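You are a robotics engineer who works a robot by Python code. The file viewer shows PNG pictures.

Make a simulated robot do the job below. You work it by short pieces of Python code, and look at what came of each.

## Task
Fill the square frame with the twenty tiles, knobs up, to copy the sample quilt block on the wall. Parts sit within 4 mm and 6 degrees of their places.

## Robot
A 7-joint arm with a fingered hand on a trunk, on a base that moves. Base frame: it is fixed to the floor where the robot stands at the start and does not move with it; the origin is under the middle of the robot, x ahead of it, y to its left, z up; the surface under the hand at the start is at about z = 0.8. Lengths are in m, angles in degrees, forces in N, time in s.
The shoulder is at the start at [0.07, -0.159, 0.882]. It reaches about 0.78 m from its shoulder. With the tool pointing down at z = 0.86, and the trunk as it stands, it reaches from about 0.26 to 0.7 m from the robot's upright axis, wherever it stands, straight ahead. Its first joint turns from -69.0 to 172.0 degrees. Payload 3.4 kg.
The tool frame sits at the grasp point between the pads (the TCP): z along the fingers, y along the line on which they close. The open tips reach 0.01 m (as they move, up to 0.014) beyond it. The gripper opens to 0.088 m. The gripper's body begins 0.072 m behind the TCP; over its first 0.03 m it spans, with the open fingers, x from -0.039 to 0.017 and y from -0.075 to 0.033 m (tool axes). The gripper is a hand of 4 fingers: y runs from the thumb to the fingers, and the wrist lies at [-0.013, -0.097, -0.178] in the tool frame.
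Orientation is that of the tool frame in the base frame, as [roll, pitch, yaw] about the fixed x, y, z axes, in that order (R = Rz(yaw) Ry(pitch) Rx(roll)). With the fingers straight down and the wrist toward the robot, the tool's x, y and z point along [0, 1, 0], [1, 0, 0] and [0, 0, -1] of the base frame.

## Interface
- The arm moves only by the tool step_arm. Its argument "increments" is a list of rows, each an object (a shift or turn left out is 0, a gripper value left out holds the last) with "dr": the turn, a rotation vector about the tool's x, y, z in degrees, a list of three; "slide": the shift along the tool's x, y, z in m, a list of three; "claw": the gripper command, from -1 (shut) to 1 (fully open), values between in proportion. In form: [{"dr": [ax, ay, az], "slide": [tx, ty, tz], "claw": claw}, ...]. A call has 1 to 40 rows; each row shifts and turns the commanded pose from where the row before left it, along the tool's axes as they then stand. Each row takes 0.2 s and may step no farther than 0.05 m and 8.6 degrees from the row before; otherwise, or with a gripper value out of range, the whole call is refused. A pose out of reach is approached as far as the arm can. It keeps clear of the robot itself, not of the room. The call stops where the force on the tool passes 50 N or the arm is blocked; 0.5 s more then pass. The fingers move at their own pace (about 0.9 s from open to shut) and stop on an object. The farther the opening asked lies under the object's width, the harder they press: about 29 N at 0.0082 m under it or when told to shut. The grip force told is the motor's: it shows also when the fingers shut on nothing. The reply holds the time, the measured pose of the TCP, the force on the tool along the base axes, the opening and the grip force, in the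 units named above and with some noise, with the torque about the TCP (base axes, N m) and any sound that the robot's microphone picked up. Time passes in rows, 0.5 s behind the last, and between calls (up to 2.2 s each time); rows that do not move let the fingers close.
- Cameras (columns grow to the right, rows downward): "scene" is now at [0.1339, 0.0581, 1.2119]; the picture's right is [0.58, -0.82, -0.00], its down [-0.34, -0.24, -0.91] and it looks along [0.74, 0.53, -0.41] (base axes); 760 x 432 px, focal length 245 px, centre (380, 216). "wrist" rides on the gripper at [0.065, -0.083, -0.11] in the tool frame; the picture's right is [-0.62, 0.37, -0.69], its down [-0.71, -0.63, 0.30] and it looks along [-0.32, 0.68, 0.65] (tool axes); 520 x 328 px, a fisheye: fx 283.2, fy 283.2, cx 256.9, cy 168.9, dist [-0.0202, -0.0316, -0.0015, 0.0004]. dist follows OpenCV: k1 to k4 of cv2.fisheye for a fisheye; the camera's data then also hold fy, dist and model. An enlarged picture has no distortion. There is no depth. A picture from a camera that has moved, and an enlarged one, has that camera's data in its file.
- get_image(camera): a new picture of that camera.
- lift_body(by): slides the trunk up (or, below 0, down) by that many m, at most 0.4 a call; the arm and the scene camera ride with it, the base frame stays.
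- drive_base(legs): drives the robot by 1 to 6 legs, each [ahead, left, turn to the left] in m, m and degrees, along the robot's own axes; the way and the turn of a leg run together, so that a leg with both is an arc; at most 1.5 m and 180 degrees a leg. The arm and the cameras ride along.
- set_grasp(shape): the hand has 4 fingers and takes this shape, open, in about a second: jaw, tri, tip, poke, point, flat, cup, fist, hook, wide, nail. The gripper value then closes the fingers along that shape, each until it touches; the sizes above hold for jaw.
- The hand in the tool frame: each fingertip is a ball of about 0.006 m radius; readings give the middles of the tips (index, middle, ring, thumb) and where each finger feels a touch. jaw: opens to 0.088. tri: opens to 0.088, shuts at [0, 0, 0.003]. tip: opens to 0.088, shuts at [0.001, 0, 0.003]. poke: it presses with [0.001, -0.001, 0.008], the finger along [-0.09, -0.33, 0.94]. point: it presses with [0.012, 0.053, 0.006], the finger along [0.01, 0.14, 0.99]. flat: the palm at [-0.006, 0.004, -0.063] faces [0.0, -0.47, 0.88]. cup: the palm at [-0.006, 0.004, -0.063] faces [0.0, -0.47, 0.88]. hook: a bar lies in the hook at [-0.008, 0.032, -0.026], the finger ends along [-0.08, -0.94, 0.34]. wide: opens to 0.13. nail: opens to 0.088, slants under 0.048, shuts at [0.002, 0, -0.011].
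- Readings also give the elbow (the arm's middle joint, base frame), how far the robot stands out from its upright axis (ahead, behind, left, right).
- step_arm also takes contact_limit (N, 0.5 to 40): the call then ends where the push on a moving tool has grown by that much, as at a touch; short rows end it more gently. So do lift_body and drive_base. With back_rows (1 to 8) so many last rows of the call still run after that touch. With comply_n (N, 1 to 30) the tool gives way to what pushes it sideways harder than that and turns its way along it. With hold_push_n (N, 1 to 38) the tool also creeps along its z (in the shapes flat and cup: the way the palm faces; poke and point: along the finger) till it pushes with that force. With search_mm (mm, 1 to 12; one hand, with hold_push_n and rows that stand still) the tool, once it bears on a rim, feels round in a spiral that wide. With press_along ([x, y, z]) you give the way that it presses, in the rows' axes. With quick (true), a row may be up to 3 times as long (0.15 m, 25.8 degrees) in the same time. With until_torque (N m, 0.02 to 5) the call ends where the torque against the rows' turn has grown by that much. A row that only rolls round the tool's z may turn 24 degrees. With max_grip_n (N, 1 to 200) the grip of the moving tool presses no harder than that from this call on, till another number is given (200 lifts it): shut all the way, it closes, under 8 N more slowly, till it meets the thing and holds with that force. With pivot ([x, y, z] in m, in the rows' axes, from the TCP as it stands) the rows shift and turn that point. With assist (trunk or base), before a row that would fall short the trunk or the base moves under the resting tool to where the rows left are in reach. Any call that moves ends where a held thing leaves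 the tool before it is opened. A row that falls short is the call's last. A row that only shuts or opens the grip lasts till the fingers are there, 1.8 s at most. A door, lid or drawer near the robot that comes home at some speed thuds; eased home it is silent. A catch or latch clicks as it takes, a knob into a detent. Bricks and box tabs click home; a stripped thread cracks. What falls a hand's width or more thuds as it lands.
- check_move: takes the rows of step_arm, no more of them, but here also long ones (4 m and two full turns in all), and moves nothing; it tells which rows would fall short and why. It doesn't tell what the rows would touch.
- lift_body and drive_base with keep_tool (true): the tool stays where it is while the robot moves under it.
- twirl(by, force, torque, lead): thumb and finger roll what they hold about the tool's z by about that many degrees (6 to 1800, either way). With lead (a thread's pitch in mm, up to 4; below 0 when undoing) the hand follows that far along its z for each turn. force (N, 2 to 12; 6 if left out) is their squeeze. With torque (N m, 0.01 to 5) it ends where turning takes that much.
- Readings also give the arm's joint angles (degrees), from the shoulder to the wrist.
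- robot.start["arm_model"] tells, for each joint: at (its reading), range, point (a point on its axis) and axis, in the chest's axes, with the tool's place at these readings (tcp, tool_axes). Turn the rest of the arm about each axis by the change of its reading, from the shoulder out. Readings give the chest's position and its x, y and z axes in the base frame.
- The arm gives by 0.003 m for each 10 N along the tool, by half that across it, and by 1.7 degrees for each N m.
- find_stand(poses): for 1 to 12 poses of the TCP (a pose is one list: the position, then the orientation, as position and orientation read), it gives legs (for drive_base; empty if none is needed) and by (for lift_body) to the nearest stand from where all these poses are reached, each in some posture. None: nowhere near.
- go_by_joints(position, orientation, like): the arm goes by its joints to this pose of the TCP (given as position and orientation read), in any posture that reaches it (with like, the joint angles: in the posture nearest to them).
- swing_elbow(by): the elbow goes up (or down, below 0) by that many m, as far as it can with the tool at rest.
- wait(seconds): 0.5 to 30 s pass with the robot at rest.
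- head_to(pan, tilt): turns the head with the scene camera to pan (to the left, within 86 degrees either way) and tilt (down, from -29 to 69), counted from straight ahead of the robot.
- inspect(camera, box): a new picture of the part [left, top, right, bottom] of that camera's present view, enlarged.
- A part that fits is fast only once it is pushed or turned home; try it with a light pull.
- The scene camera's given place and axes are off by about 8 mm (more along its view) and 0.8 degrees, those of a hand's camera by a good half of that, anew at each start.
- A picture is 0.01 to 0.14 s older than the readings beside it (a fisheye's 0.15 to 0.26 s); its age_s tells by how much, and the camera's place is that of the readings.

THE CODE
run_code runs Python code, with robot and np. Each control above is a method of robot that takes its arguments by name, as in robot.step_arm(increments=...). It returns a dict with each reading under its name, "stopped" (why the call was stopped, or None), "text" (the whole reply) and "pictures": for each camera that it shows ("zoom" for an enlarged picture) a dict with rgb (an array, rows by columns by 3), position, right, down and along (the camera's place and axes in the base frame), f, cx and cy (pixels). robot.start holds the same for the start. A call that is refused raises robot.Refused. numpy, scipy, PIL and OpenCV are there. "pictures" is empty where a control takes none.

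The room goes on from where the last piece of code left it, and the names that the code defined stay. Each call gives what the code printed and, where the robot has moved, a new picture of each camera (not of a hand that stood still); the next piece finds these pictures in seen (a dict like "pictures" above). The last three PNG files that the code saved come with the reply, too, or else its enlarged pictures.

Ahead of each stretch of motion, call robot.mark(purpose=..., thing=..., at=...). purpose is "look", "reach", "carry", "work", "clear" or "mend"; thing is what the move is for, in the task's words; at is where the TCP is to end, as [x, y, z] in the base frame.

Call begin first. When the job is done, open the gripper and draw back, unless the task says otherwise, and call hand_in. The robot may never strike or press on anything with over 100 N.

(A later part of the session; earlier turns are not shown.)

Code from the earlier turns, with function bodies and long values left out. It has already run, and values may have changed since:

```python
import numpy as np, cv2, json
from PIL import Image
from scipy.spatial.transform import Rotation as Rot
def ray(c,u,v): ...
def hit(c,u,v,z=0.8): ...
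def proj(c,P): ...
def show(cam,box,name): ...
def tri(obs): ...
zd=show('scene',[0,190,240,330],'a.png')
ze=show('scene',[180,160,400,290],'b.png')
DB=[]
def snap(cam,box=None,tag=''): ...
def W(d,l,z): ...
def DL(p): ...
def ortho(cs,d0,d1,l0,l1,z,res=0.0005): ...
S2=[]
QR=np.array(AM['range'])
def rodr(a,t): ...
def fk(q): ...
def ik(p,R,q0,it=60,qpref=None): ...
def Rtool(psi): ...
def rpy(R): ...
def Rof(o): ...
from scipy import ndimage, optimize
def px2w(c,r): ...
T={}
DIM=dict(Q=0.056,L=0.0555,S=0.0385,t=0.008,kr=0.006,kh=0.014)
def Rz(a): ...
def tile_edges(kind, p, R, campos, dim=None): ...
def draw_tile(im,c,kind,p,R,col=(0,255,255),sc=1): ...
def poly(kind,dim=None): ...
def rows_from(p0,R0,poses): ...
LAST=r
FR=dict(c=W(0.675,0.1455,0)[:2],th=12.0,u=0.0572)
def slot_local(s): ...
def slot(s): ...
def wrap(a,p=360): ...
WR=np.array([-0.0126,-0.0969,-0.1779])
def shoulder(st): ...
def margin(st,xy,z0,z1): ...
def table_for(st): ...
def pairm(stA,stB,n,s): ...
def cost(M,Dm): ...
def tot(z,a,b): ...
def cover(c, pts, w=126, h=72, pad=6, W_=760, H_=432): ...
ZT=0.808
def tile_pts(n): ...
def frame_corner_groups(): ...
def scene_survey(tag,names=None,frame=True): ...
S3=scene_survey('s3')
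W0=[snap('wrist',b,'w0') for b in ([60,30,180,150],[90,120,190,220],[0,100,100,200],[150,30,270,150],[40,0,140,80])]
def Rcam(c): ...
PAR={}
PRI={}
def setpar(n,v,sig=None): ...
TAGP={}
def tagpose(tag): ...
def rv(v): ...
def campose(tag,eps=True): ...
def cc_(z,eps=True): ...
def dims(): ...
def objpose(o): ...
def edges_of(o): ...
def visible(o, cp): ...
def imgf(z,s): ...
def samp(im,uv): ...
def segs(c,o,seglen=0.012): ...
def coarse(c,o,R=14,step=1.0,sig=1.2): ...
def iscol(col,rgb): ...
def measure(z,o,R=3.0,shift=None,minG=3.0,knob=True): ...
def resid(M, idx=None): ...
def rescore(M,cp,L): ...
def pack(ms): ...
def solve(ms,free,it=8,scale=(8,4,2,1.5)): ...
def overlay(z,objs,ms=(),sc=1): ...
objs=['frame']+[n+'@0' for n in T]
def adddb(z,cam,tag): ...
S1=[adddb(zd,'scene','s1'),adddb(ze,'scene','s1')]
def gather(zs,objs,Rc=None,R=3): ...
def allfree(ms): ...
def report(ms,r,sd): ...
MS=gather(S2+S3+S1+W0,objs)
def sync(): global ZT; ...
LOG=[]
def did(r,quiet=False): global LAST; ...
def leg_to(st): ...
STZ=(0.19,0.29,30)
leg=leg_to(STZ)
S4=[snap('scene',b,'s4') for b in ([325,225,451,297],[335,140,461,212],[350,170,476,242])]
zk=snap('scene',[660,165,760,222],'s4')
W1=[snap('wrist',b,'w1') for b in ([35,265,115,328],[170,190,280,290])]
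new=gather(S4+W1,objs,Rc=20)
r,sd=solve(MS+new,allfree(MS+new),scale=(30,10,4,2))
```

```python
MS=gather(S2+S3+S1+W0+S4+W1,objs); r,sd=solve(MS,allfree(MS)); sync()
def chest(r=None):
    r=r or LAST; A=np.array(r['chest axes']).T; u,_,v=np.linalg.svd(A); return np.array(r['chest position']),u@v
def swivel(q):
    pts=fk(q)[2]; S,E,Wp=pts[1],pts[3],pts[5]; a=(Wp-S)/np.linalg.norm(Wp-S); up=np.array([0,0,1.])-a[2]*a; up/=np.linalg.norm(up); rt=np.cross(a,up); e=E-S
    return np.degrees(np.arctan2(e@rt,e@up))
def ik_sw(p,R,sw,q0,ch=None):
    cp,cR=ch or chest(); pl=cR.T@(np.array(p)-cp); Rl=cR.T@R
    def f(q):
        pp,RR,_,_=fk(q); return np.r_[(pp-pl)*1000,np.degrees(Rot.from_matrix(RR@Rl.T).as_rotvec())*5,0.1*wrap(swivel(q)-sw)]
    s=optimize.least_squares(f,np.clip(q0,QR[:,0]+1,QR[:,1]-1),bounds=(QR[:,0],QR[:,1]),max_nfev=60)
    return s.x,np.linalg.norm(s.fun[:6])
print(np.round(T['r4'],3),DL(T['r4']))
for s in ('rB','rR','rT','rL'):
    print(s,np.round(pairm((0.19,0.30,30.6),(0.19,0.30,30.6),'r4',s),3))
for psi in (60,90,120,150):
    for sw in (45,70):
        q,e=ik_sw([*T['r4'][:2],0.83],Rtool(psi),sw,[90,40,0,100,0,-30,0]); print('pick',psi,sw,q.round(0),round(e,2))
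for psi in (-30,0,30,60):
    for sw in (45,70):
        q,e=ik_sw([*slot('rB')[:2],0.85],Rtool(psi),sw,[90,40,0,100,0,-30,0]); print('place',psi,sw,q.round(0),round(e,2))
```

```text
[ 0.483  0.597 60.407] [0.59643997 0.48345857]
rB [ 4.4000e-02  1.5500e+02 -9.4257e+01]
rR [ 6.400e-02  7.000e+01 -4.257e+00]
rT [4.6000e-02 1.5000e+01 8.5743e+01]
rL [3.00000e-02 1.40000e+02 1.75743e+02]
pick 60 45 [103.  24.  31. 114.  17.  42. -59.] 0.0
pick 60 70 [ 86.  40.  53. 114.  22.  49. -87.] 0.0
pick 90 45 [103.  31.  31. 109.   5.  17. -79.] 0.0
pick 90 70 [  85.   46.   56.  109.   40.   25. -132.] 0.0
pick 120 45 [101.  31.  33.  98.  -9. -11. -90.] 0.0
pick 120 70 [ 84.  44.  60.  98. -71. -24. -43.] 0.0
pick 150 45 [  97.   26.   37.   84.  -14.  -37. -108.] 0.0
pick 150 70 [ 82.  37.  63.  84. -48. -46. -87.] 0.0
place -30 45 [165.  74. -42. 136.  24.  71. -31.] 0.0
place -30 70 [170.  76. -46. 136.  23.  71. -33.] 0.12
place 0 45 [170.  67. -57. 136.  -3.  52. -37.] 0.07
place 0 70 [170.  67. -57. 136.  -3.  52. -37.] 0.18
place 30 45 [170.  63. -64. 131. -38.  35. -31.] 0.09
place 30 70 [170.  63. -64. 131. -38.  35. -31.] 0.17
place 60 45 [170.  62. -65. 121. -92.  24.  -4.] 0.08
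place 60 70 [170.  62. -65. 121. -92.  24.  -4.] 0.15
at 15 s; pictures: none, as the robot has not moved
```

```python
ch0=(np.array([0,0,1.21]),np.eye(3))
for az,dist in ((40,0.5),(0,0.55),(0,0.36),(-50,0.35),(-90,0.35),(-90,0.5),(50,0.35)):
    xy=np.array([0.07,-0.159])+dist*np.array([np.cos(np.radians(az)),np.sin(np.radians(az))])
    for sw in (100,140):
        q=np.array([40,40,20,90,0,-50,0.]); out=[]
        for rel in (-90,-45,0,45,90,135):
            q,e=ik_sw([*xy,0.83],Rtool(az+rel),sw,[40,40,20,90,0,-50,0.],ch0); out.append('%d:%s%s'%(rel,q.round(0).astype(int).tolist(),'' if e<1 else 'X'))
            if rel==0: el=fk(q)[2][3]+[0,0,1.21]
        print(az,dist,sw,'elb',el.round(2),' '.join(out))
```

```text
40 0.5 100 elb [ 0.32 -0.18  1.09] -90:[64, -19, 79, 54, 43, 98, -50] -45:[65, -2, 79, 81, 29, 81, -80] 0:[64, 11, 82, 88, 34, 52, -125] 45:[64, 11, 87, 74, -96, -42, -27] 90:[66, -8, 89, 38, 113, 72, 86] 135:[67, -23, 90, 17, 102, 95, 45]X
40 0.5 140 elb [ 0.27 -0.18  1.01] -90:[45, -21, 108, 54, 3, 105, -66] -45:[39, -3, 108, 81, 0, 87, -104] 0:[43, 9, 108, 88, 24, 62, -146] 45:[41, 5, 122, 74, -123, -64, -37] 90:[54, -12, 125, 38, 74, 84, 87] 135:[66, -23, 98, 17, 93, 96, 45]X
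0 0.55 100 elb [ 0.28 -0.31  1.09] -90:[75, -9, 7, 11, -47, -75, 115]X -45:[67, 26, 90, 63, -144, -72, 97] 0:[58, 37, 104, 72, 41, 47, -133] 45:[60, 35, 106, 53, -85, -43, -40] 90:[73, 14, 55, 11, -15, -72, -109]X 135:[84, -16, -61, 56, 89, -89, 172]X
0 0.55 140 elb [ 0.26 -0.29  1.05] -90:[75, -9, 3, 11, -44, -75, 114]X -45:[52, 22, 118, 63, -163, -78, 85] 0:[44, 32, 128, 72, 32, 54, -145] 45:[45, 25, 147, 53, -116, -59, -44] 90:[73, 14, 55, 11, -15, -72, -109]X 135:[83, -16, -62, 56, 91, -90, 172]X
0 0.36 100 elb [ 0.17 -0.4   1.1 ] -90:[58, 37, 93, 99, 45, 111, -27] -45:[63, 49, 80, 116, 27, 91, -57] 0:[41, 64, 103, 121, 18, 59, -106] 45:[67, 69, 77, 111, 62, 25, -172] 90:[43, 58, 115, 93, -78, -59, -73] 135:[92, -23, -47, 80, 76, -85, 172]X
0 0.36 140 elb [ 0.13 -0.38  1.04] -90:[50, 37, 102, 99, 38, 115, -32] -45:[44, 49, 102, 116, 19, 96, -68] 0:[12, 56, 137, 121, 17, 64, -123] 45:[66, 69, 79, 111, 62, 25, -172] 90:[22, 47, 147, 93, -94, -75, -71] 135:[91, -23, -48, 80, 77, -86, 172]X
-50 0.35 100 elb [ 0.1  -0.43  1.26] -90:[89, 79, 52, 102, -108, -88, 169] -45:[146, 120, 9, 118, 21, 95, -63] 0:[170, 74, -50, 123, 10, 47, -46] 45:[124, 137, 39, 113, -119, -41, -7] 90:[133, 129, 37, 95, -82, -61, -71] 135:[155, 118, 18, 79, -78, -87, -109]
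-50 0.35 140 elb [ 0.1  -0.43  1.26] -90:[6, 4, -146, 102, 140, -115, 90] -45:[155, 147, 18, 118, 0, 100, -90] 0:[170, 74, -50, 123, 10, 47, -46] 45:[135, 147, 41, 113, -122, -52, -15] 90:[154, 147, 44, 95, -104, -84, -72] 135:[170, 138, 33, 79, -105, -109, -110]
-90 0.35 100 elb [ 0.09 -0.42  1.3 ] -90:[170, 69, -66, 102, -75, -51, 170] -45:[170, 65, -72, 118, 54, 44, -2] 0:[170, 65, -85, 123, -5, 45, 8] 45:[14, 114, 67, 113, 119, -43, -172] 90:[91, 147, 51, 96, -45, -37, -87] 135:[120, 147, 62, 79, -78, -87, -109]
-90 0.35 140 elb [ 0.09 -0.42  1.3 ] -90:[2, 8, -106, 102, 140, -115, 90] -45:[170, 65, -72, 118, 54, 44, -2] 0:[170, 65, -85, 123, -5, 45, 8] 45:[14, 115, 66, 113, 119, -43, -172]X 90:[91, 147, 51, 95, -45, -37, -87] 135:[121, 147, 62, 79, -78, -88, -109]
-90 0.5 100 elb [ 0.08 -0.43  1.27] -90:[170, 87, -57, 53, -69, -68, 137] -45:[170, 74, -72, 81, -94, -34, 135] 0:[168, 72, -85, 88, 164, -17, -159] 45:[121, 146, 63, 74, -96, -42, -27] 90:[130, 128, 59, 37, -67, -72, -94] 135:[147, 108, -14, 11, -20, -91, -141]X
-90 0.5 140 elb [ 0.08 -0.43  1.27] -90:[-2, 43, -116, 53, 164, -104, 105] -45:[-10, 26, -107, 81, 164, -85, 63] 0:[168, 72, -85, 88, 164, -17, -159]X 45:[124, 147, 65, 74, -99, -45, -28] 90:[148, 132, 83, 37, -106, -84, -93] 135:[147, 108, -13, 11, -21, -91, -141]X
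50 0.35 100 elb [ 0.3  -0.25  1.08] -90:[65, -6, 68, 102, 45, 112, -25] -45:[66, 7, 64, 118, 21, 95, -63] 0:[64, 25, 69, 123, 17, 61, -110] 45:[80, 23, 60, 113, 60, 27, -172] 90:[63, 18, 82, 96, 98, 61, 109] 135:[65, 3, 81, 79, 102, 87, 71]
50 0.35 140 elb [ 0.2  -0.26  0.98] -90:[60, -4, 71, 102, 40, 115, -29] -45:[31, 15, 91, 118, -6, 100, -97] 0:[28, 27, 102, 123, 12, 69, -144] 45:[79, 23, 60, 113, 60, 27, -172] 90:[33, 13, 118, 96, 71, 90, 106] 135:[39, 0, 113, 79, 70, 112, 69]
at 15 s; pictures: none, as the robot has not moved
```

```python
pz,Rz0,ptz,axz=fk(np.zeros(7)); print(axz.round(3)); print(Rz0.round(3))
S0=ptz[1]; E0=ptz[3]; W0_=ptz[5]
q4s=np.linspace(12,150,200); wl=np.array([rodr(axz[3],np.radians(a))@(W0_-E0)+E0-S0 for a in q4s]); dls=np.linalg.norm(wl,axis=1)
sg=[np.sign(axz[i][np.abs(axz[i]).argmax()]) for i in range(7)]; axn=''.join('XYZ'[np.abs(axz[i]).argmax()] for i in range(7)); print(axn,sg)
SWS=np.arange(-60,135,7.5)
def ik_all(P,R,sws=SWS):
    # P (N,3), R (N,3,3) in chest frame -> q (N,nsw,2,7), elbow (N,nsw,3), dist
    Wp=P+R@WR-S0; D=np.linalg.norm(Wp,axis=1); q4=np.interp(-D,-dls,q4s); N=len(P); n=len(sws)
    w=np.stack([np.interp(q4,q4s,wl[:,k]) for k in range(3)],1); a0=w/np.linalg.norm(w,axis=1)[:,None]; e0=(E0-S0)-(a0@(E0-S0))[:,None]*a0; e0/=np.linalg.norm(e0,axis=1)[:,None]
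    B0=np.stack([a0,e0,np.cross(a0,e0)],2)
    a=Wp/D[:,None]; up=np.array([0,0,1.])-a[:,2:3]*a; up/=np.linalg.norm(up,axis=1)[:,None]; rt=np.cross(a,up); s=np.radians(sws)
    e=up[:,None]*np.cos(s)[None,:,None]+rt[:,None]*np.sin(s)[None,:,None]; A=np.repeat(a[:,None],n,1)
    R3=np.stack([A,e,np.cross(A,e)],3)@B0.transpose(0,2,1)[:,None]
    q123=Rot.from_matrix(R3.reshape(-1,3,3)).as_euler(axn[:3],degrees=True)*sg[:3]
    alt=np.c_[wrap(q123[:,0]+180),180-q123[:,1],wrap(q123[:,2]+180)]
    def mg(q): return np.minimum(q-QR[:3,0],QR[:3,1]-q).min(1)
    q123=np.where((mg(alt)>mg(q123))[:,None],alt,q123)
    R4=R3@Rot.from_rotvec(np.radians(q4)[:,None]*axz[3]).as_matrix()[:,None]
    Rw=R4.transpose(0,1,3,2)@(R@Rz0.T)[:,None]
    qw=Rot.from_matrix(Rw.reshape(-1,3,3)).as_euler(axn[4:],degrees=True)*sg[4:]
    qw2=np.c_[wrap(qw[:,0]+180),-qw[:,1],wrap(qw[:,2]+180)]
    sw_=qw[:,1]>0; qa=np.where(sw_[:,None],qw,qw2); qb=np.where(sw_[:,None],qw2,qw)
    q=np.stack([np.c_[q123,np.repeat(q4,n),x] for x in (qa,qb)],1).reshape(N,n,2,7)
    return q,R3@(E0-S0)+S0,D
import warnings; warnings.filterwarnings('ignore')
p,R,_,_=fk([100,30,30,100,10,30,-70]); print(ik_all(p[None],R[None],np.array([swivel([100,30,30,100,10,30,-70])]))[0].round(1))
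def jm(q): return np.minimum(q-QR[:,0],QR[:,1]-q)[...,[0,1,2,4,5,6]].min(-1)
rels=np.arange(-120,181,15)
print('rel      ',' '.join('%4d'%x for x in rels))
for az in (-90,-70,-50,-30,0,30,50,70):
    for dist in (0.28,0.36,0.46,0.56):
        xy=S0[:2]+dist*np.array([np.cos(np.radians(az)),np.sin(np.radians(az))])
        q,el,D=ik_all(np.tile(np.r_[xy,0.84-1.21],(len(rels),1)),np.array([Rtool(az+x) for x in rels]))
        m=np.where(q[...,1]<85,jm(q),-9).max((1,2)); m[(D<0.275)|(D>0.572)]=-9
        print('%4d %.2f'%(az,dist),' '.join('%4d'%x if x>0 else '   .' for x in m))
```

```text
[[ 0.    -1.     0.   ]
 [-1.    -0.    -0.001]
 [ 0.001 -0.001 -1.   ]
 [-0.     1.    -0.001]
 [ 0.001 -0.    -1.   ]
 [ 0.    -1.     0.   ]
 [ 0.001 -0.    -1.   ]]
[[ 0.     0.799 -0.601]
 [ 1.    -0.    -0.   ]
 [-0.    -0.601 -0.799]]
YXZYZYZ [np.float64(-1.0), np.float64(-1.0), np.float64(-1.0), np.float64(1.0), np.float64(-1.0), np.float64(-1.0), np.float64(-1.0)]
[[[[ 100.    30.    30.   100.    10.1   30.   -70.1]
   [ 100.    30.    30.   100.  -169.9  -30.   109.9]]]]
rel       -120 -105  -90  -75  -60  -45  -30  -15    0   15   30   45   60   75   90  105  120  135  150  165  180
 -90 0.28   55   55   52   51   56   58    .    .    .    .   42   41   40   40   40   40   40   42   42   40   40
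 -90 0.36   58   61   61   59   59   60   61   63   63   55   52   48   45   42   39   37   39   37   36   33   32
 -90 0.46   44   55   69   69   67   67   63   68   72   66   58   55   49   44   42   35   28    .    .    .    .
 -90 0.56    .    .    .   60   78   81   79   59   69   76   70   63   55    .    .    .    .    .    .    .    .
 -70 0.28   44   41   46   50   50   51    .    .    .    .   46   46   46   46   46   46   47   46   42   40   40
 -70 0.36   49   49   46   47   53   51   54   54   58   57   54   53   50   48   48   47   44   38   36   33   32
 -70 0.46   44   55   58   56   55   59   57   59   60   64   62   59   54   52   49   41   35    .    .    .    .
 -70 0.56    .    .    .   60   73   70   68   61   69   73   73   68   65    .    .    .    .    .    .    .    .
 -50 0.28   45   46   49   49   49   49    .    .    .    .   50   51   52   53   53   52   51   46   42   40   34
 -50 0.36   46   50   50   50   49   50   48   50   51   51   54   55   55   53   53   50   44   38   37   34   33
 -50 0.46   44   45   51   56   55   54   52   53   54   55   57   60   59   56   63   51   39    .    .    .    .
 -50 0.56    .    .    .   58   62   69   71   71   64   65   68   74   69    .    .    .    .    .    .    .    .
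 -30 0.28   52   53   53   52   52   52    .    .    .    .   51   50   49   50   51   50   44   57   49   41   39
 -30 0.36   46   51   53   54   53   52   51   53   48   49   49   50   52   53   56   66   56   47   40   34   33
 -30 0.46   35   44   51   54   59   60   60   64   68   67   53   68   70   75   65   51   39    .    .    .    .
 -30 0.56    .    .    .   49   56   64   71   77   69   70   83   81   69    .    .    .    .    .    .    .    .
   0 0.28   41   41   41   40   39   41    .    .    .    .   64   56   58   73   77   71   66   57   49   41   39
   0 0.36   36   38   40   42   44   47   51   58   65   74   63   58   81   83   76   66   56   47   40   34   33
   0 0.46   28   33   35   39   44   50   54   63   71   67   63   74   72   70   61   51   39    .    .    .    .
   0 0.56    .    .    .   30   39   46   52   57   55   57   60   56   49    .    .    .    .    .    .    .    .
  30 0.28   24   23   22   23   26   30    .    .    .    .   62   59   58   73   69   61   56   48   43   39   34
  30 0.36   21   22   23   25   29   34   39   48   58   59   53   47   65   61   57   51   45   39   33   28   25
  30 0.46    9   14   18   22   27   32   39   46   49   46   45   50   47   43   37   30   22    .    .    .    .
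  30 0.56    .    .    .    2   12   19   25   29   32   33   32   29   21    .    .    .    .    .    .    .    .
  50 0.28   12   11   11   12   15   20    .    .    .    .   48   44   57   58   53   48   41   36   30   25   21
  50 0.36    6    8   10   13   17   23   31   40   48   46   40   47   48   44   40   34   29   23   19   14   11
  50 0.46    .    .    4    9   15   21   25   30   33   31   35   33   30   25   19   12    3    .    .    .    .
  50 0.56    .    .    .    .    .    2    8   12   15   15   14   10    2    .    .    .    .    .    .    .    .
  70 0.28    0    0    1    3    7   14    .    .    .    .   37   37   48   44   38   33   28   21   16   12    8
  70 0.36    .    .    .    3    8   16   25   32   35   33   27   36   33   28   23   18   13    8    3    0    .
  70 0.46    .    .    .    .    1    7   11   15   18   19   19   17   13    8    2    .    .    .    .    .    .
  70 0.56    .    .    .    .    .    .    .    .    .    .    .    .    .    .    .    .    .    .    .    .    .
at 15 s; pictures: none, as the robot has not moved
```

```python
def best_q(p,psi,sw,sgn=0):
    cp,cR=chest(); q,el,D=ik_all((cR.T@(np.array(p)-cp))[None],(cR.T@Rtool(psi))[None],np.array([sw])); return q[0,0],el[0,0]@cR.T+cp,D[0]
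p=np.r_[T['r4'][:2],0.895]
for sw in (20,35,50):
    print(sw,*[np.round(x,2) for x in best_q(p,70,sw)])
for sw in (-30,-15,0,20):
    print('place',sw,*[np.round(x,2) for x in best_q(np.r_[slot('rR')[:2],0.85],66,sw)])
q=best_q(p,70,35)[0][0]
robot.mark(purpose='reach',thing='the near red tile',at=[float(T['r4'][0]),float(T['r4'][1]),0.822])
r=did(robot.set_grasp(shape='tri')); print(r['fingertips'])
r=did(robot.go_by_joints(position=p.tolist(),orientation=rpy(Rtool(70)).tolist(),like=q.tolist())); print(r['text'])
```

```text
20 [[ 125.12    9.15   15.83  121.27    0.36   27.48  -31.3 ]
 [ 125.12    9.15   15.83  121.27 -179.64  -27.48  148.7 ]] [0.48 0.4  1.35] 0.33
35 [[ 120.43   21.65   24.04  121.27   16.25   29.38  -58.14]
 [ 120.43   21.65   24.04  121.27 -163.75  -29.38  121.86]] [0.52 0.36 1.32] 0.33
50 [[ 113.13   33.28   34.39  121.27   27.77   34.26  -80.78]
 [ 113.13   33.28   34.39  121.27 -152.23  -34.26   99.22]] [0.55 0.32 1.28] 0.33
place -30 [[ 112.04   38.52  -42.6    91.59  -88.03   61.24   28.34]
 [ 112.04   38.52  -42.6    91.59   91.97  -61.24 -151.66]] [0.56 0.26 1.27] 0.44
place -15 [[ 121.76   46.82  -38.94   91.59  -99.18   50.74   29.14]
 [ 121.76   46.82  -38.94   91.59   80.82  -50.74 -150.86]] [0.55 0.21 1.28] 0.44
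place 0 [[ 132.51   55.47  -37.07   91.59 -112.72   40.61   33.19]
 [ 132.51   55.47  -37.07   91.59   67.28  -40.61 -146.81]] [0.53 0.17 1.29] 0.44
place 20 [[ 151.44   67.01  -40.05   91.59 -138.87   29.16   47.54]
 [ 151.44   67.01  -40.05   91.59   41.13  -29.16 -132.46]] [0.51 0.11 1.28] 0.44
t 16.1 p [0.547, 0.6785, 1.1746] o [-179.9, -0.1, 132.6] F [-0.3, 0.4, -0.2] w 0.0863 gf 0.0 q [160.9, -8.2, 14.0, 96.7, -15.2, -27.9, 28.1] elb [0.3352, 0.3749, 1.4597] stop None
[[0.0075, 0.0493, 0.002], [-0.0067, 0.0496, 0.0045], [-0.0212, -0.0066, -0.0411], [0.001, -0.0502, 0.0007]]
t 18.9 p [0.4834, 0.5974, 0.895] o [179.8, -0.1, 160.0] F [-0.2, -0.5, -0.1] w 0.0863 gf 0.0 q [121.2, 20.6, 23.3, 121.7, 14.9, 29.4, -55.7] elb [0.5178, 0.3597, 1.3237] stop None
t: 18.9
position: [0.4834, 0.5974, 0.895]
orientation: [179.8, -0.1, 160.0]
force: [-0.2, -0.5, -0.1]
moment: [0.0, -0.03, -0.03]
width: 0.0863
gripper_force: 0.0
shape: tri
fingertips: [[0.0075, 0.0493, 0.002], [-0.0067, 0.0496, 0.0045], [-0.0209, -0.0057, -0.0458], [0.001, -0.0502, 0.0007]]
joint angles: [121.2, 20.6, 23.3, 121.7, 14.9, 29.4, -55.7]
elbow: [0.5178, 0.3597, 1.3237]
trunk travel left (down, up): [-0.832, 0.008]
robot x, y, heading: [0.1238, 0.3329, 42.6]
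stands out: [0.509, 0.24, 0.256, 0.316]
chest position: [0.1244, 0.3308, 1.2083]
chest axes: [[0.7361, 0.6768, -0.0006], [-0.6768, 0.7361, 0.001], [0.0012, -0.0003, 1.0]]
head pan, tilt: [-22.1, 55.0]
at 19 s; pictures: scene, wrist
```

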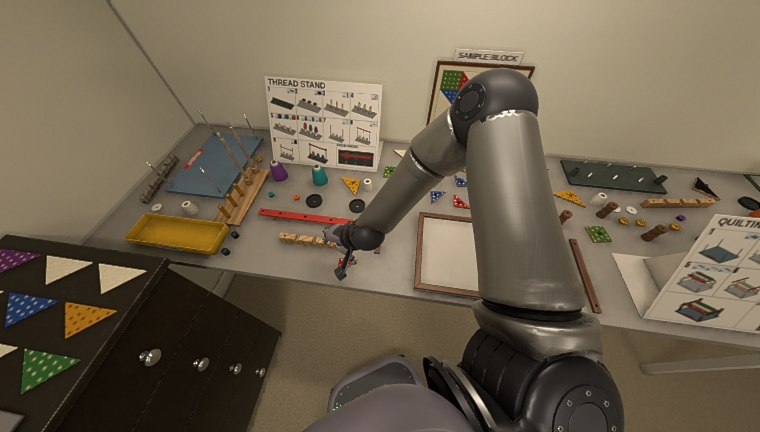

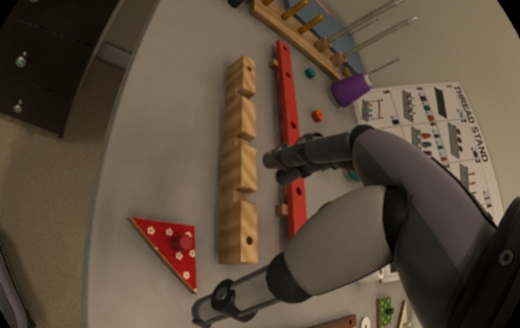

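```python
def wbox(c,P,pad=6,minw=50):
    uv=proj(c,P); lo=uv.min(0)-pad; hi=uv.max(0)+pad; cc=(lo+hi)/2; h=np.maximum(hi-lo,minw)/2
    return [max(0,cc[0]-h[0]),max(0,cc[1]-h[1]),min(520,cc[0]+h[0]),min(328,cc[1]+h[1])]
cw=snap('wrist',None,'w2')
W2=[snap('wrist',wbox(cw,tile_pts('r4')),'w2')]
S5=[snap('scene',b,'s5') for b in ([545,175,671,247],[634,155,760,227],[400,225,526,297])]
new=gather(W2+S5,objs,Rc=20)
Image.fromarray(overlay(W2[0],objs,new,2)).save('a.png')
Image.fromarray(np.vstack([overlay(z,objs,new) for z in S5[:2]])).save('b.png')
MS+=new; r,sd=solve(MS,allfree(MS),scale=(30,10,4,2)); report(MS,r,sd); sync(); print(T['r4'],sd['o:r4@0'])
```

```text
n 3013 med mm 0.086
cam:scene [-0.93 -0.83  2.6 ] [0.09 0.44 0.85] +- [0.48 0.95 1.15] [0.04 0.05 0.06]
cam:wrist [-1.23 -1.11  4.13] [-0.01 -0.15  0.39] +- [0.96 0.76 1.14] [0.07 0.07 0.07]
dim [55.87 55.66 38.89  8.56  5.89 14.  ] +- [0.08 0.07 0.06 0.03 0.03 0.01]
ztab [802.19] +- [1.57]
frame [6.319200e+02 2.789300e+02 1.109502e+04 1.143300e+02 1.310500e+02
 8.246900e+02 8.159900e+02 3.230000e+00 8.110000e+02] +- [ 0.71  0.63 58.77  0.12  0.17  1.55  1.55  0.55  1.  ]
   s1 549 0.12 [ 0.12  0.24 -0.16] [-0.04 -0.01  0.01]
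   s2 756 0.08 [ 0.06  0.19 -0.05] [0.01 0.   0.  ]
   s3 767 0.07 [ 0.42 -0.16  0.2 ] [ 0.05  0.04 -0.01]
   s4 297 0.08 [-0.08  0.16  0.06] [-0.03  0.02 -0.04]
   s5 75 0.03 [ 0.03 -0.14 -0.04] [-0.02  0.02  0.  ]
   w0 497 0.11 [-0.14 -0.26  0.3 ] [ 0.   -0.04 -0.01]
   w1 50 0.1 [ 0.42 -0.57  0.08] [-0.17 -0.06 -0.03]
   w2 22 0.06 [-0.84  0.55 -0.39] [0.09 0.15 0.03]
[ 0.48505909  0.59762536 60.43392383] [0.00072224 0.00069641 0.11024181]
at 19 s; pictures: a.png, b.png
```

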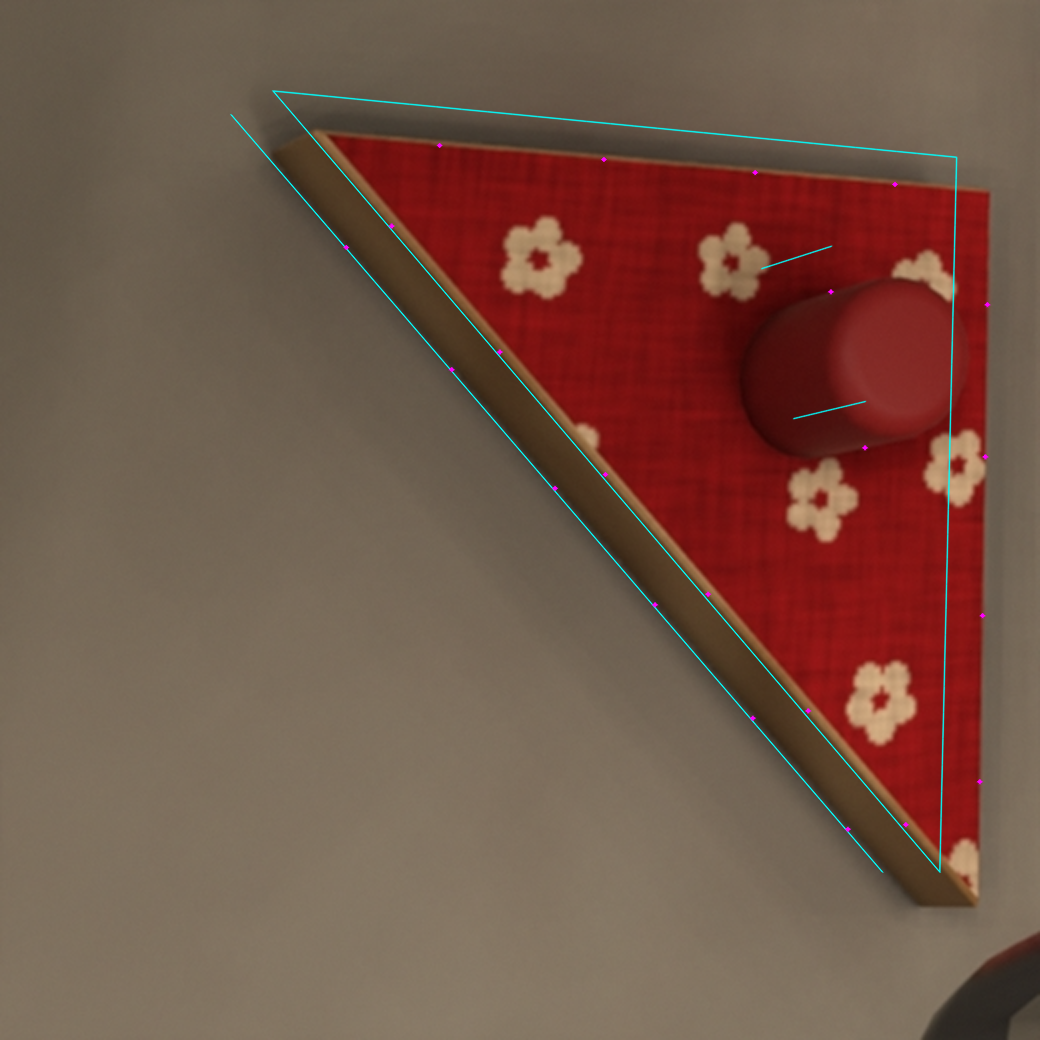

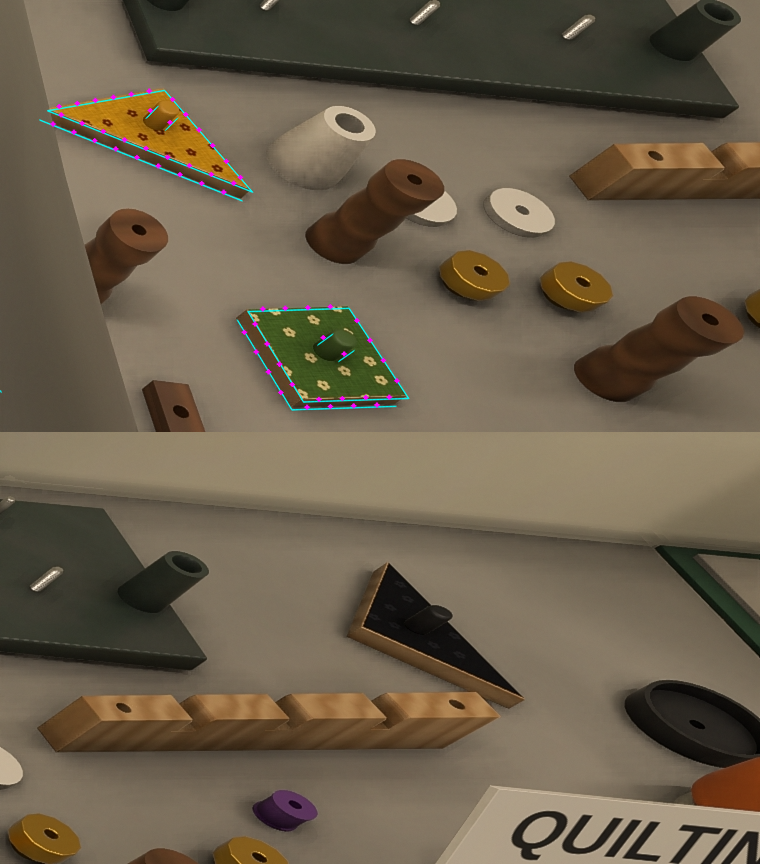

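```python
c=cc_(S5[1]); P=np.array([hit(c,*uv,ZT) for uv in ((362,195),(389,132),(523,266))]); m=(P[1]+P[2])/2; a=P[0]-m
T['k2']=np.r_[(m+a*0.414)[:2],np.degrees(np.arctan2(a[1],a[0]))]; setpar('o:k2@0',T['k2'],[.05,.05,20]); objs.append('k2@0'); print('k2',T['k2'],DL(T['k2']),np.linalg.norm(a))
for t in list(TAGP):
    if t[0]=='w': PRI['e:'+t]=(np.zeros(6),np.array([.0008]*3+[np.radians(.12)]*3))
def tagpose(tag):
    zs=[z for z in DB if z['tag']==tag]
    if tag not in TAGP or TAGP[tag][3]!=len(zs):
        p=np.mean([z['position'] for z in zs],0); u,_,v=np.linalg.svd(np.mean([Rcam(z) for z in zs],0)); TAGP[tag]=(p,u@v,zs[0]['cam'],len(zs))
    if 'e:'+tag not in PAR: setpar('e:'+tag,np.zeros(6),[.0008]*3+[np.radians(.12)]*3 if tag[0]=='w' else [.0004]*3+[np.radians(.08)]*3)
    return TAGP[tag][:3]
MS=gather(S2+S3+S1+W0+S4+W1+S5,objs)+gather(W2,['r4@0'],Rc=8,R=5)
r,sd=solve(MS,allfree(MS)); report(MS,r,sd); sync(); print(T['r4'],T['k2'])
print('tile as the wrist sees it', T['r4'][:2]-PAR['e:w2'][:2])
def cur():
    return np.array(LAST['position'],float),Rof(LAST['orientation'])
def psi_of(R): return np.degrees(np.arctan2(R[1,1],R[0,1]))
def ss_(t,a=0,b=1):
    t=np.clip((t-a)/(b-a),0,1); return t*t*(3-2*t)
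CLAW=[1.0]
def claw_of(w): return float(np.clip(2*w/0.088-1,-1,1))
def path_rows(f,vmax=0.042,amax=7.8,nmin=2,claw=None,start=None):
    p0,R0=start or cur()
    for N in range(nmin,41):
        poses=[f((i+1)/N) for i in range(N)]; rows=rows_from(p0,R0,poses)
        if max(np.linalg.norm(x['slide']) for x in rows)<=vmax and max(np.linalg.norm(x['dr']) for x in rows)<=amax: break
    if claw is not None:
        for i,x in enumerate(rows): x['claw']=float(claw((i+1)/len(rows))) if callable(claw) else float(claw)
    return rows,poses
def line(p1,R1,start=None):
    p0,R0=start or cur(); w=Rot.from_matrix(R1@R0.T).as_rotvec()
    return lambda t:(p0+(np.array(p1)-p0)*ss_(t),rv(w*ss_(t))@R0)
tp=np.r_[T['r4'][:2]-PAR['e:w2'][:2],0.845]
rows,_=path_rows(line(tp,Rtool(70)),vmax=0.02,claw=claw_of(0.030))
r=did(robot.step_arm(increments=rows)); print(tp,r['fingertips'],r['chest position'])
```

```text
k2 [  1.19324128  -0.51422064 108.00545763] [ 1.06025361 -0.7510725 ] 0.05451538651985915
n 3046 med mm 0.081
cam:scene [-0.79 -0.36  2.59] [0.07 0.42 0.84] +- [0.66 1.23 1.47] [0.04 0.06 0.06]
cam:wrist [-1.64 -0.73  3.84] [-0.01 -0.18  0.39] +- [1.26 1.08 1.43] [0.1  0.1  0.09]
dim [55.84 55.62 38.88  8.54  5.89 14.  ] +- [0.08 0.08 0.06 0.03 0.03 0.01]
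ztab [802.11] +- [1.94]
frame [6.310100e+02 2.786600e+02 1.111203e+04 1.143400e+02 1.308500e+02
 8.243200e+02 8.158700e+02 2.420000e+00 8.110000e+02] +- [ 0.81  0.74 67.21  0.14  0.18  1.93  1.93  0.65  1.  ]
   s1 551 0.12 [ 0.04  0.07 -0.02] [-0.04 -0.02  0.01]
   s2 747 0.07 [ 0.08  0.24 -0.08] [0.01 0.   0.  ]
   s3 771 0.06 [ 0.23 -0.08  0.12] [0.06 0.04 0.  ]
   s4 299 0.07 [-0.11  0.11  0.1 ] [-0.03  0.03 -0.05]
   s5 109 0.06 [-0.02 -0.18 -0.11] [-0.03  0.03 -0.  ]
   w0 496 0.1 [-0.07 -0.55  0.27] [-0.   -0.03  0.01]
   w1 51 0.1 [ 0.57 -0.79  0.17] [-0.15 -0.02 -0.03]
   w2 22 0.06 [-1.38  0.75 -0.52] [0.1  0.12 0.02]
[ 0.48420933  0.59724642 60.4314098 ] [  1.1922169   -0.51371024 108.40920383]
tile as the wrist sees it [0.48558958 0.59649355]
t 20.3 p [0.4857, 0.5951, 0.8431] o [-179.7, 0.2, 160.0] F [0.8, -0.3, -0.9] w 0.0283 gf 0.0 q [110.6, 20.8, 24.3, 115.6, 8.9, 32.0, -54.4] elb [0.5304, 0.369, 1.2782] stop None
    {"joints allow a turn about the tool's z of": [350.0, -200.0]}
[0.48558958 0.59649355 0.845     ] [[0.0064, 0.0177, 0.0022], [-0.007, 0.0187, 0.0022], [-0.0208, -0.0056, -0.0466], [0.0009, -0.0181, 0.0022]] [0.1244, 0.3308, 1.2084]
at 20 s; pictures: scene, wrist
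```

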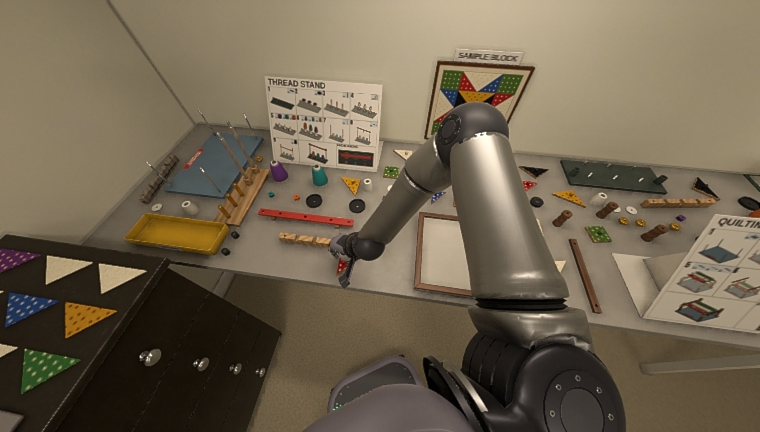

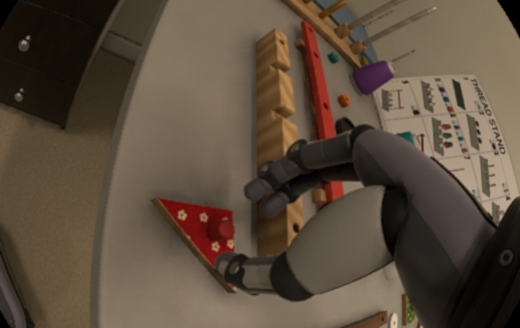

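```python
cw=snap('wrist',None,'w3')
# given mount, from the start readings
def mount_from(c,r):
    R=Rof(r['orientation']); return R.T@(np.array(c['position'])-r['position']), R.T@Rcam(c)
m0=mount_from(robot.start['pictures']['wrist'],robot.start); print(m0[0],np.round(m0[1].T,4))
m1=mount_from(r['pictures']['wrist'],r) if 'wrist' in r['pictures'] else None; print(m1 and m1[0],m1 and np.round(m1[1].T,4))
def tool_of(c):
    R=Rcam(c)@m0[1].T; return np.array(c['position'])-R@m0[0],R
for c in (seen['wrist'],cw,DB[W2[0]['id']]): p,R=tool_of(c); print(p.round(4),rpy(R).round(2),c['age_s'])
W3=[snap('wrist',wbox(cw,np.r_[tile_pts('r4'),[tool_of(cw)[0]+Rtool(70)@[0,0.03,0]]]),'w3')]
new=gather(W3,['r4@0'],Rc=25,R=5)
MS+=new; r_,sd=solve(MS,allfree(MS)); report(MS,r_,sd); sync(); print(T['r4'],T['r4'][:2]-PAR['e:w3'][:2])
im=overlay(W3[0],['r4@0'],new,2); c=cc_(W3[0],eps=False); p,R=tool_of(cw)
for f in LAST['fingertips']:
    P=p+R@f; uv=proj(c,P)[0]*2; rad=np.linalg.norm(proj(c,P+c['right']*0.006)[0]*2-uv); cv2.circle(im,tuple(uv.round().astype(int)),int(rad),(0,255,0),1,cv2.LINE_AA)
pk,Rk=objpose('r4@0'); a=np.linspace(0,2*np.pi,40); c=cc_(W3[0])
for h in (0,0.014): cv2.polylines(im,[np.round(proj(c,pk+np.c_[0.006*np.cos(a),0.006*np.sin(a),0*a+h])*2).astype(np.int32)],True,(255,255,0),1,cv2.LINE_AA)
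Image.fromarray(im).save('a.png')
```

```text
[ 0.06645093 -0.08148381 -0.10971615] [[-0.6222  0.3685 -0.6907]
 [-0.7131 -0.6307  0.306 ]
 [-0.3229  0.6829  0.6552]]
None None
[0.4862 0.5934 0.8464] [-179.79    0.36  160.1 ] 0.248
[0.4862 0.5934 0.8464] [-179.79    0.36  160.1 ] 0.248
[0.4848 0.5956 0.8965] [1.7971e+02 1.0000e-01 1.6007e+02] 0.231
n 3064 med mm 0.081
cam:scene [-0.62 -0.28  2.95] [0.08 0.43 0.84] +- [0.61 1.17 1.4 ] [0.04 0.06 0.06]
cam:wrist [-1.88 -0.97  4.41] [ 0.   -0.17  0.39] +- [1.25 1.03 1.33] [0.1  0.1  0.09]
dim [55.84 55.62 38.88  8.55  5.89 14.  ] +- [0.08 0.08 0.06 0.03 0.03 0.01]
ztab [801.83] +- [1.86]
frame [6.313400e+02 2.784300e+02 1.110187e+04 1.143400e+02 1.308600e+02
 8.240800e+02 8.155900e+02 2.480000e+00 8.110000e+02] +- [ 0.78  0.71 66.67  0.13  0.18  1.85  1.84  0.65  1.  ]
   s1 551 0.12 [ 0.07  0.17 -0.05] [-0.04 -0.01  0.01]
   s2 747 0.07 [ 0.07  0.24 -0.05] [0.01 0.   0.  ]
   s3 771 0.06 [ 0.26 -0.15  0.17] [ 0.06  0.04 -0.  ]
   s4 299 0.08 [-0.06  0.1   0.08] [-0.03  0.02 -0.05]
   s5 109 0.06 [ 0.03 -0.2  -0.12] [-0.03  0.03 -0.  ]
   w0 496 0.11 [-0.3  -0.87  0.42] [-0.01 -0.03 -0.01]
   w1 51 0.1 [ 0.61 -1.12  0.29] [-0.19 -0.03 -0.05]
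   w2 22 0.05 [-1.12  0.19 -0.42] [ 0.06  0.1  -0.01]
   w3 18 0.1 [-0.68  1.16 -0.39] [0.08 0.05 0.05]
[ 0.48459069  0.59701924 60.41841373] [0.48526993 0.59585458]
at 20 s; pictures: a.png
```

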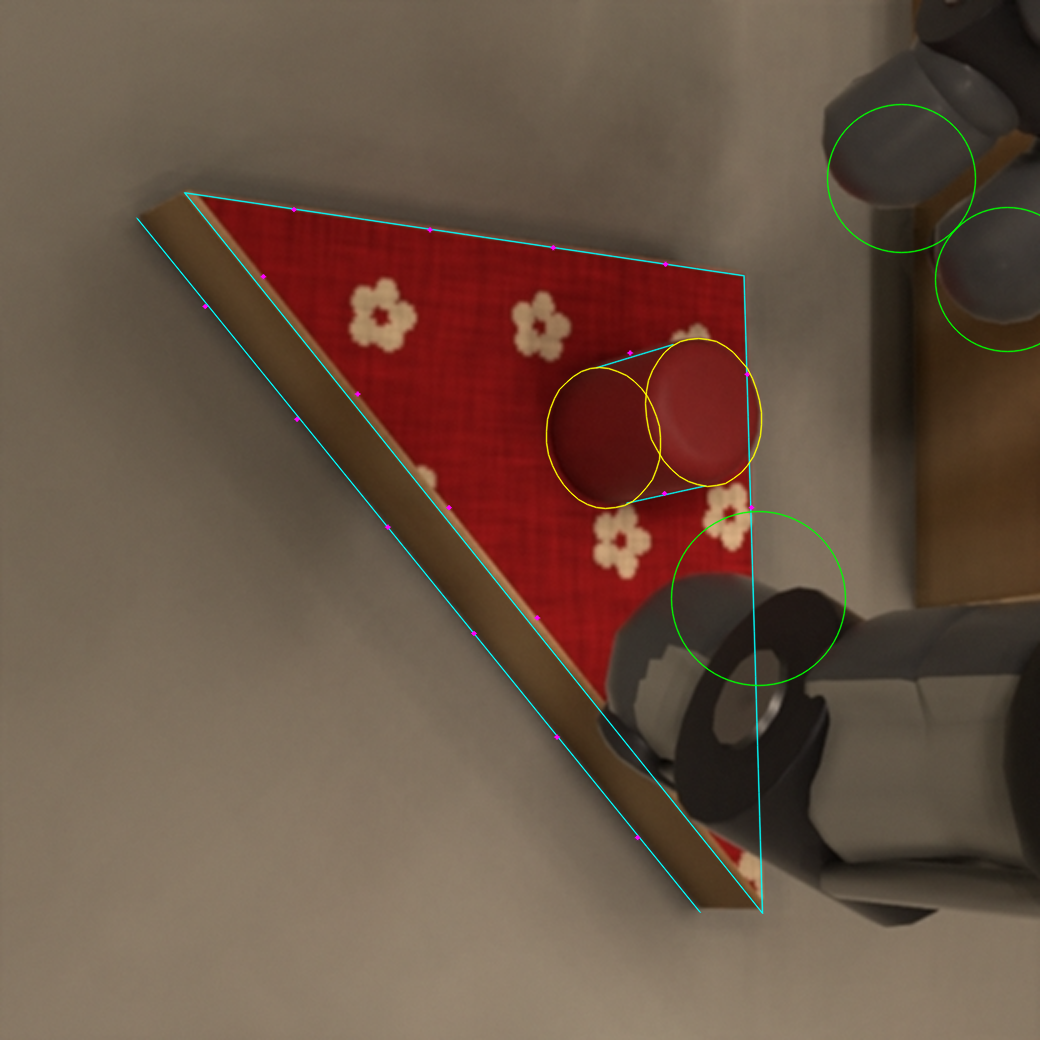

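```python
r=did(robot.wait(seconds=0.5)); print(r['fingertips'],r['chest position'])
c=snap('wrist',None,'w3b'); p,R=tool_of(c); print(p.round(4),rpy(R).round(2)); print(mount_from(c,r)[0])
cp,cR=chest(); p,R,_,_=fk(r['joint angles']); print('fk',(cp+cR@p).round(4),rpy(cR@R).round(2))
for L in LOG[-4:]:
    cp,cR=chest(L); p,R,_,_=fk(L['joint angles']); print('fk-read',((cp+cR@p-L['position'])*1000).round(1))
```

```text
t 20.8 p [0.4856, 0.595, 0.843] o [-179.7, 0.2, 160.0] F [-0.3, -0.1, 0.4] w 0.0297 gf 0.1 q [110.6, 20.8, 24.3, 115.6, 8.9, 32.0, -54.4] elb [0.5304, 0.369, 1.2782] stop None
    {'mean force': [-0.02, 0.34, -0.07]}
[[0.007, 0.0204, 0.0037], [-0.0067, 0.0209, 0.0028], [-0.0208, -0.0056, -0.0466], [-0.0007, -0.0218, 0.0031]] [0.1244, 0.3309, 1.2084]
[0.4862 0.5932 0.8464] [-179.77    0.34  160.08]
[ 0.06542615 -0.08318481 -0.11279506]
fk [0.486  0.5959 0.8452] [-1.7982e+02  1.4000e-01  1.6002e+02]
fk-read [-1.4  2.2 -0.7]
fk-read [ 0.2 -0.3  0.4]
fk-read [0.3 0.7 2.1]
fk-read [0.4 0.9 2.2]
at 21 s; pictures: scene, wrist
```

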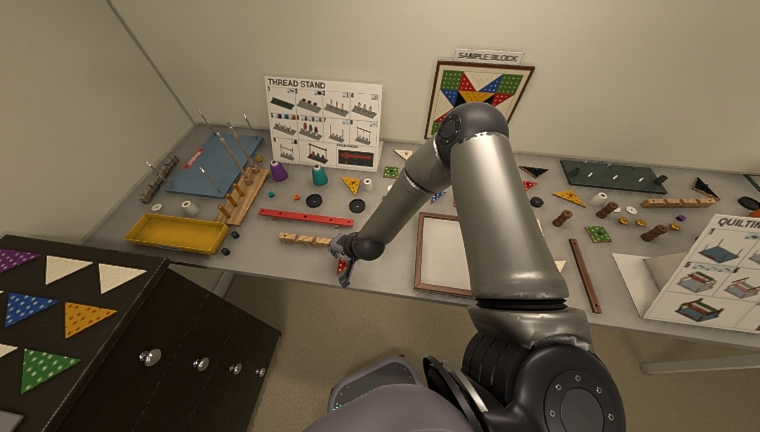

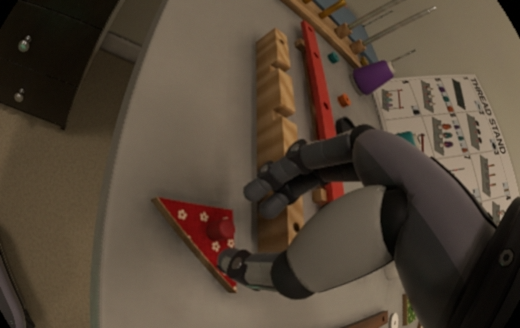

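```python
z=snap('wrist',[195,160,305,290],'w3b')
im=cv2.resize(z['rgb'],None,fx=2,fy=2,interpolation=cv2.INTER_CUBIC); im=np.clip(im*1.5,0,255).astype(np.uint8); c=cc_(z,eps=False); p,R=cur()
for f in LAST['fingertips']:
    P=p+R@f; uv=proj(c,P)[0]*2; rad=np.linalg.norm(proj(c,P+c['right']*0.006)[0]*2-uv); cv2.circle(im,tuple(uv.round().astype(int)),int(rad),(0,255,0),1,cv2.LINE_AA)
Image.fromarray(im).save('a.png')
for tag,L in (('w0',LOG and None),):
    pass
for tag,L in (('w1',LOG[2]),('w2',LOG[4]),('w3',LOG[5])):
    c=[z for z in DB if z['tag']==tag][0]; m=mount_from(c,L); print(tag,(m[0]*1000).round(1),np.degrees(Rot.from_matrix(m[1]@m0[1].T).as_rotvec()).round(2))
c=cw0=[z for z in DB if z['tag']=='w0'][0]; print((mount_from(c,dict(position=[0.548,-0.0304,1.1141],orientation=[-179.9,0,90.1]))[0]*1000).round(1))
```

```text
w1 [  65.3  -83.3 -109.6] [-0.07 -0.08 -0.09]
w2 [  64.8  -82.9 -110.9] [-0.09 -0.2  -0.08]
w3 [  65.5  -83.2 -112.7] [-0.09 -0.16 -0.1 ]
[  67.   -82.5 -110.1]
at 21 s; pictures: a.png
```

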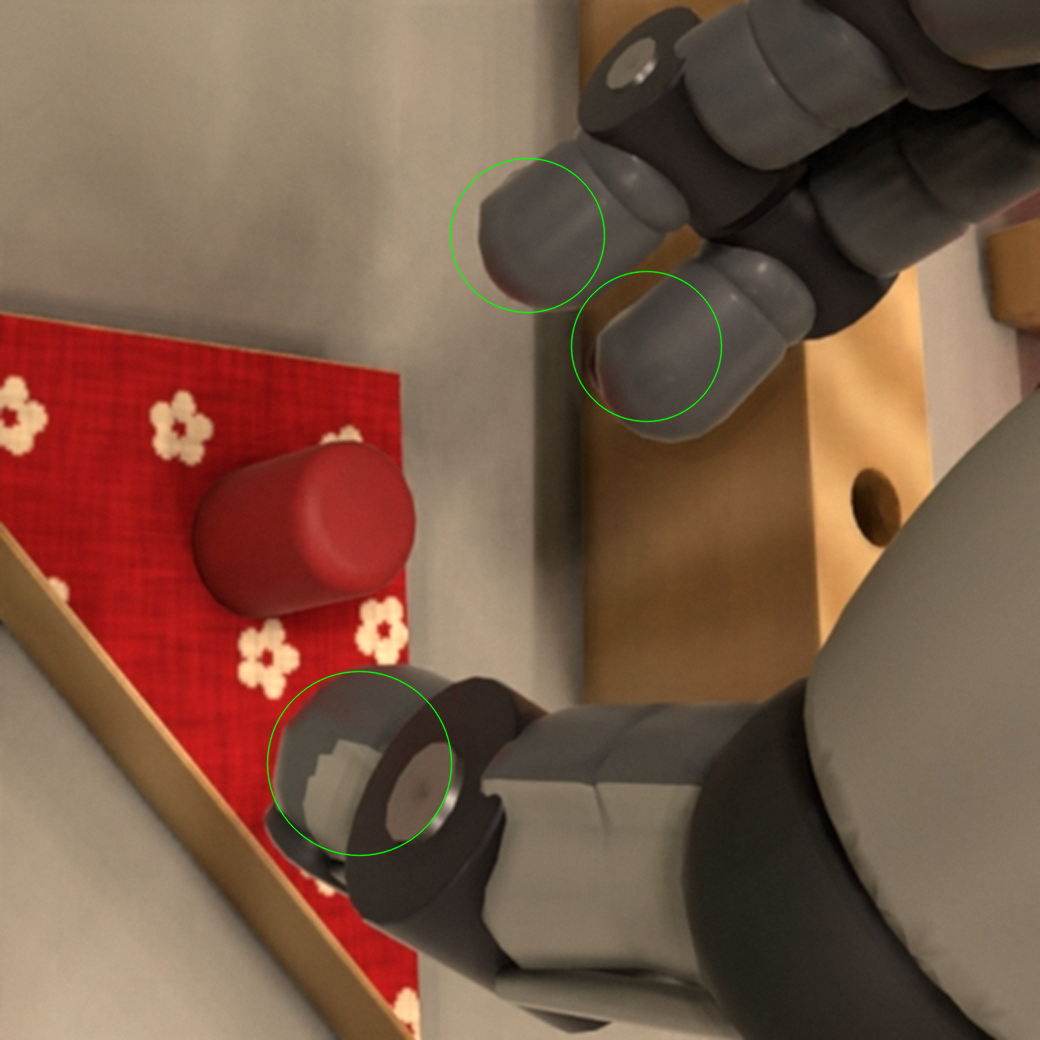

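```python
Rm=np.mean([mount_from([z for z in DB if z['tag']==tag][0],L)[1] for tag,L in (('w1',LOG[2]),('w2',LOG[4]),('w3',LOG[5]),('w3b',LOG[6]))],0); u_,_,v_=np.linalg.svd(Rm)
m0=(np.array([0.0653,-0.0830,-0.110]),u_@v_)
def hand(tag,eps=False):
    p,R,_=tagpose(tag); Rh=R@m0[1].T; ph=p-Rh@m0[0]
    if eps:
        e=PAR['e:'+tag]; Re=rv(e[3:]); return p+e[:3]+Re@(ph-p),Re@Rh
    return ph,Rh
ph,Rh=hand('w3',True); pk,_=objpose('r4@0'); print('knob foot in hand',(Rh.T@(pk-ph)*1000).round(1),rpy(Rh))
GK=np.array([0.0,0.001,0.012])
R1=Rtool(psi_of(Rh)); p1=pk-R1@GK
rows,_=path_rows(line(p1,R1,(ph,Rh)),vmax=0.008,start=(ph,Rh)); print(len(rows))
r=did(robot.step_arm(increments=rows,contact_limit=4)); print(r['fingertips'])
cw=snap('wrist',None,'w4'); W4=[snap('wrist',[150,150,300,300],'w4')]
new=gather(W4,['r4@0'],Rc=10,R=5); r_,sd=solve(new,['e:w4']); ph,Rh=hand('w4',True); print(len(new),'knob foot in hand',(Rh.T@(pk-ph)*1000).round(1),PAR['e:w4'], (mount_from(cw,LAST)[0]*1000).round(1))
Image.fromarray(overlay(W4[0],['r4@0'],new,2)).save('a.png')
```

```text
knob foot in hand [ 0.3  0.7 35. ] [-1.79772038e+02  1.35971074e-01  1.60064003e+02]
4
t 22.3 p [0.486, 0.5952, 0.8216] o [180.0, -0.4, 160.0] F [0.4, 0.1, -0.3] w 0.03 gf 0.1 q [105.6, 21.3, 25.2, 112.7, 5.6, 33.1, -53.5] elb [0.5386, 0.3714, 1.2569] stop None
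    {"joints allow a turn about the tool's z of": [310.0, -200.0]}
[[0.007, 0.0204, 0.0037], [-0.0067, 0.0209, 0.0028], [-0.0209, -0.0061, -0.0453], [-0.0007, -0.0218, 0.0031]]
15 knob foot in hand [ 0.2 -0.4 13.1] [ 3.56305037e-04  1.50569095e-03  1.57882832e-03  2.50525448e-03
 -1.21959942e-03  4.27970830e-05] [  67.1  -83.3 -109.9]
at 22 s; pictures: scene, wrist, a.png
```

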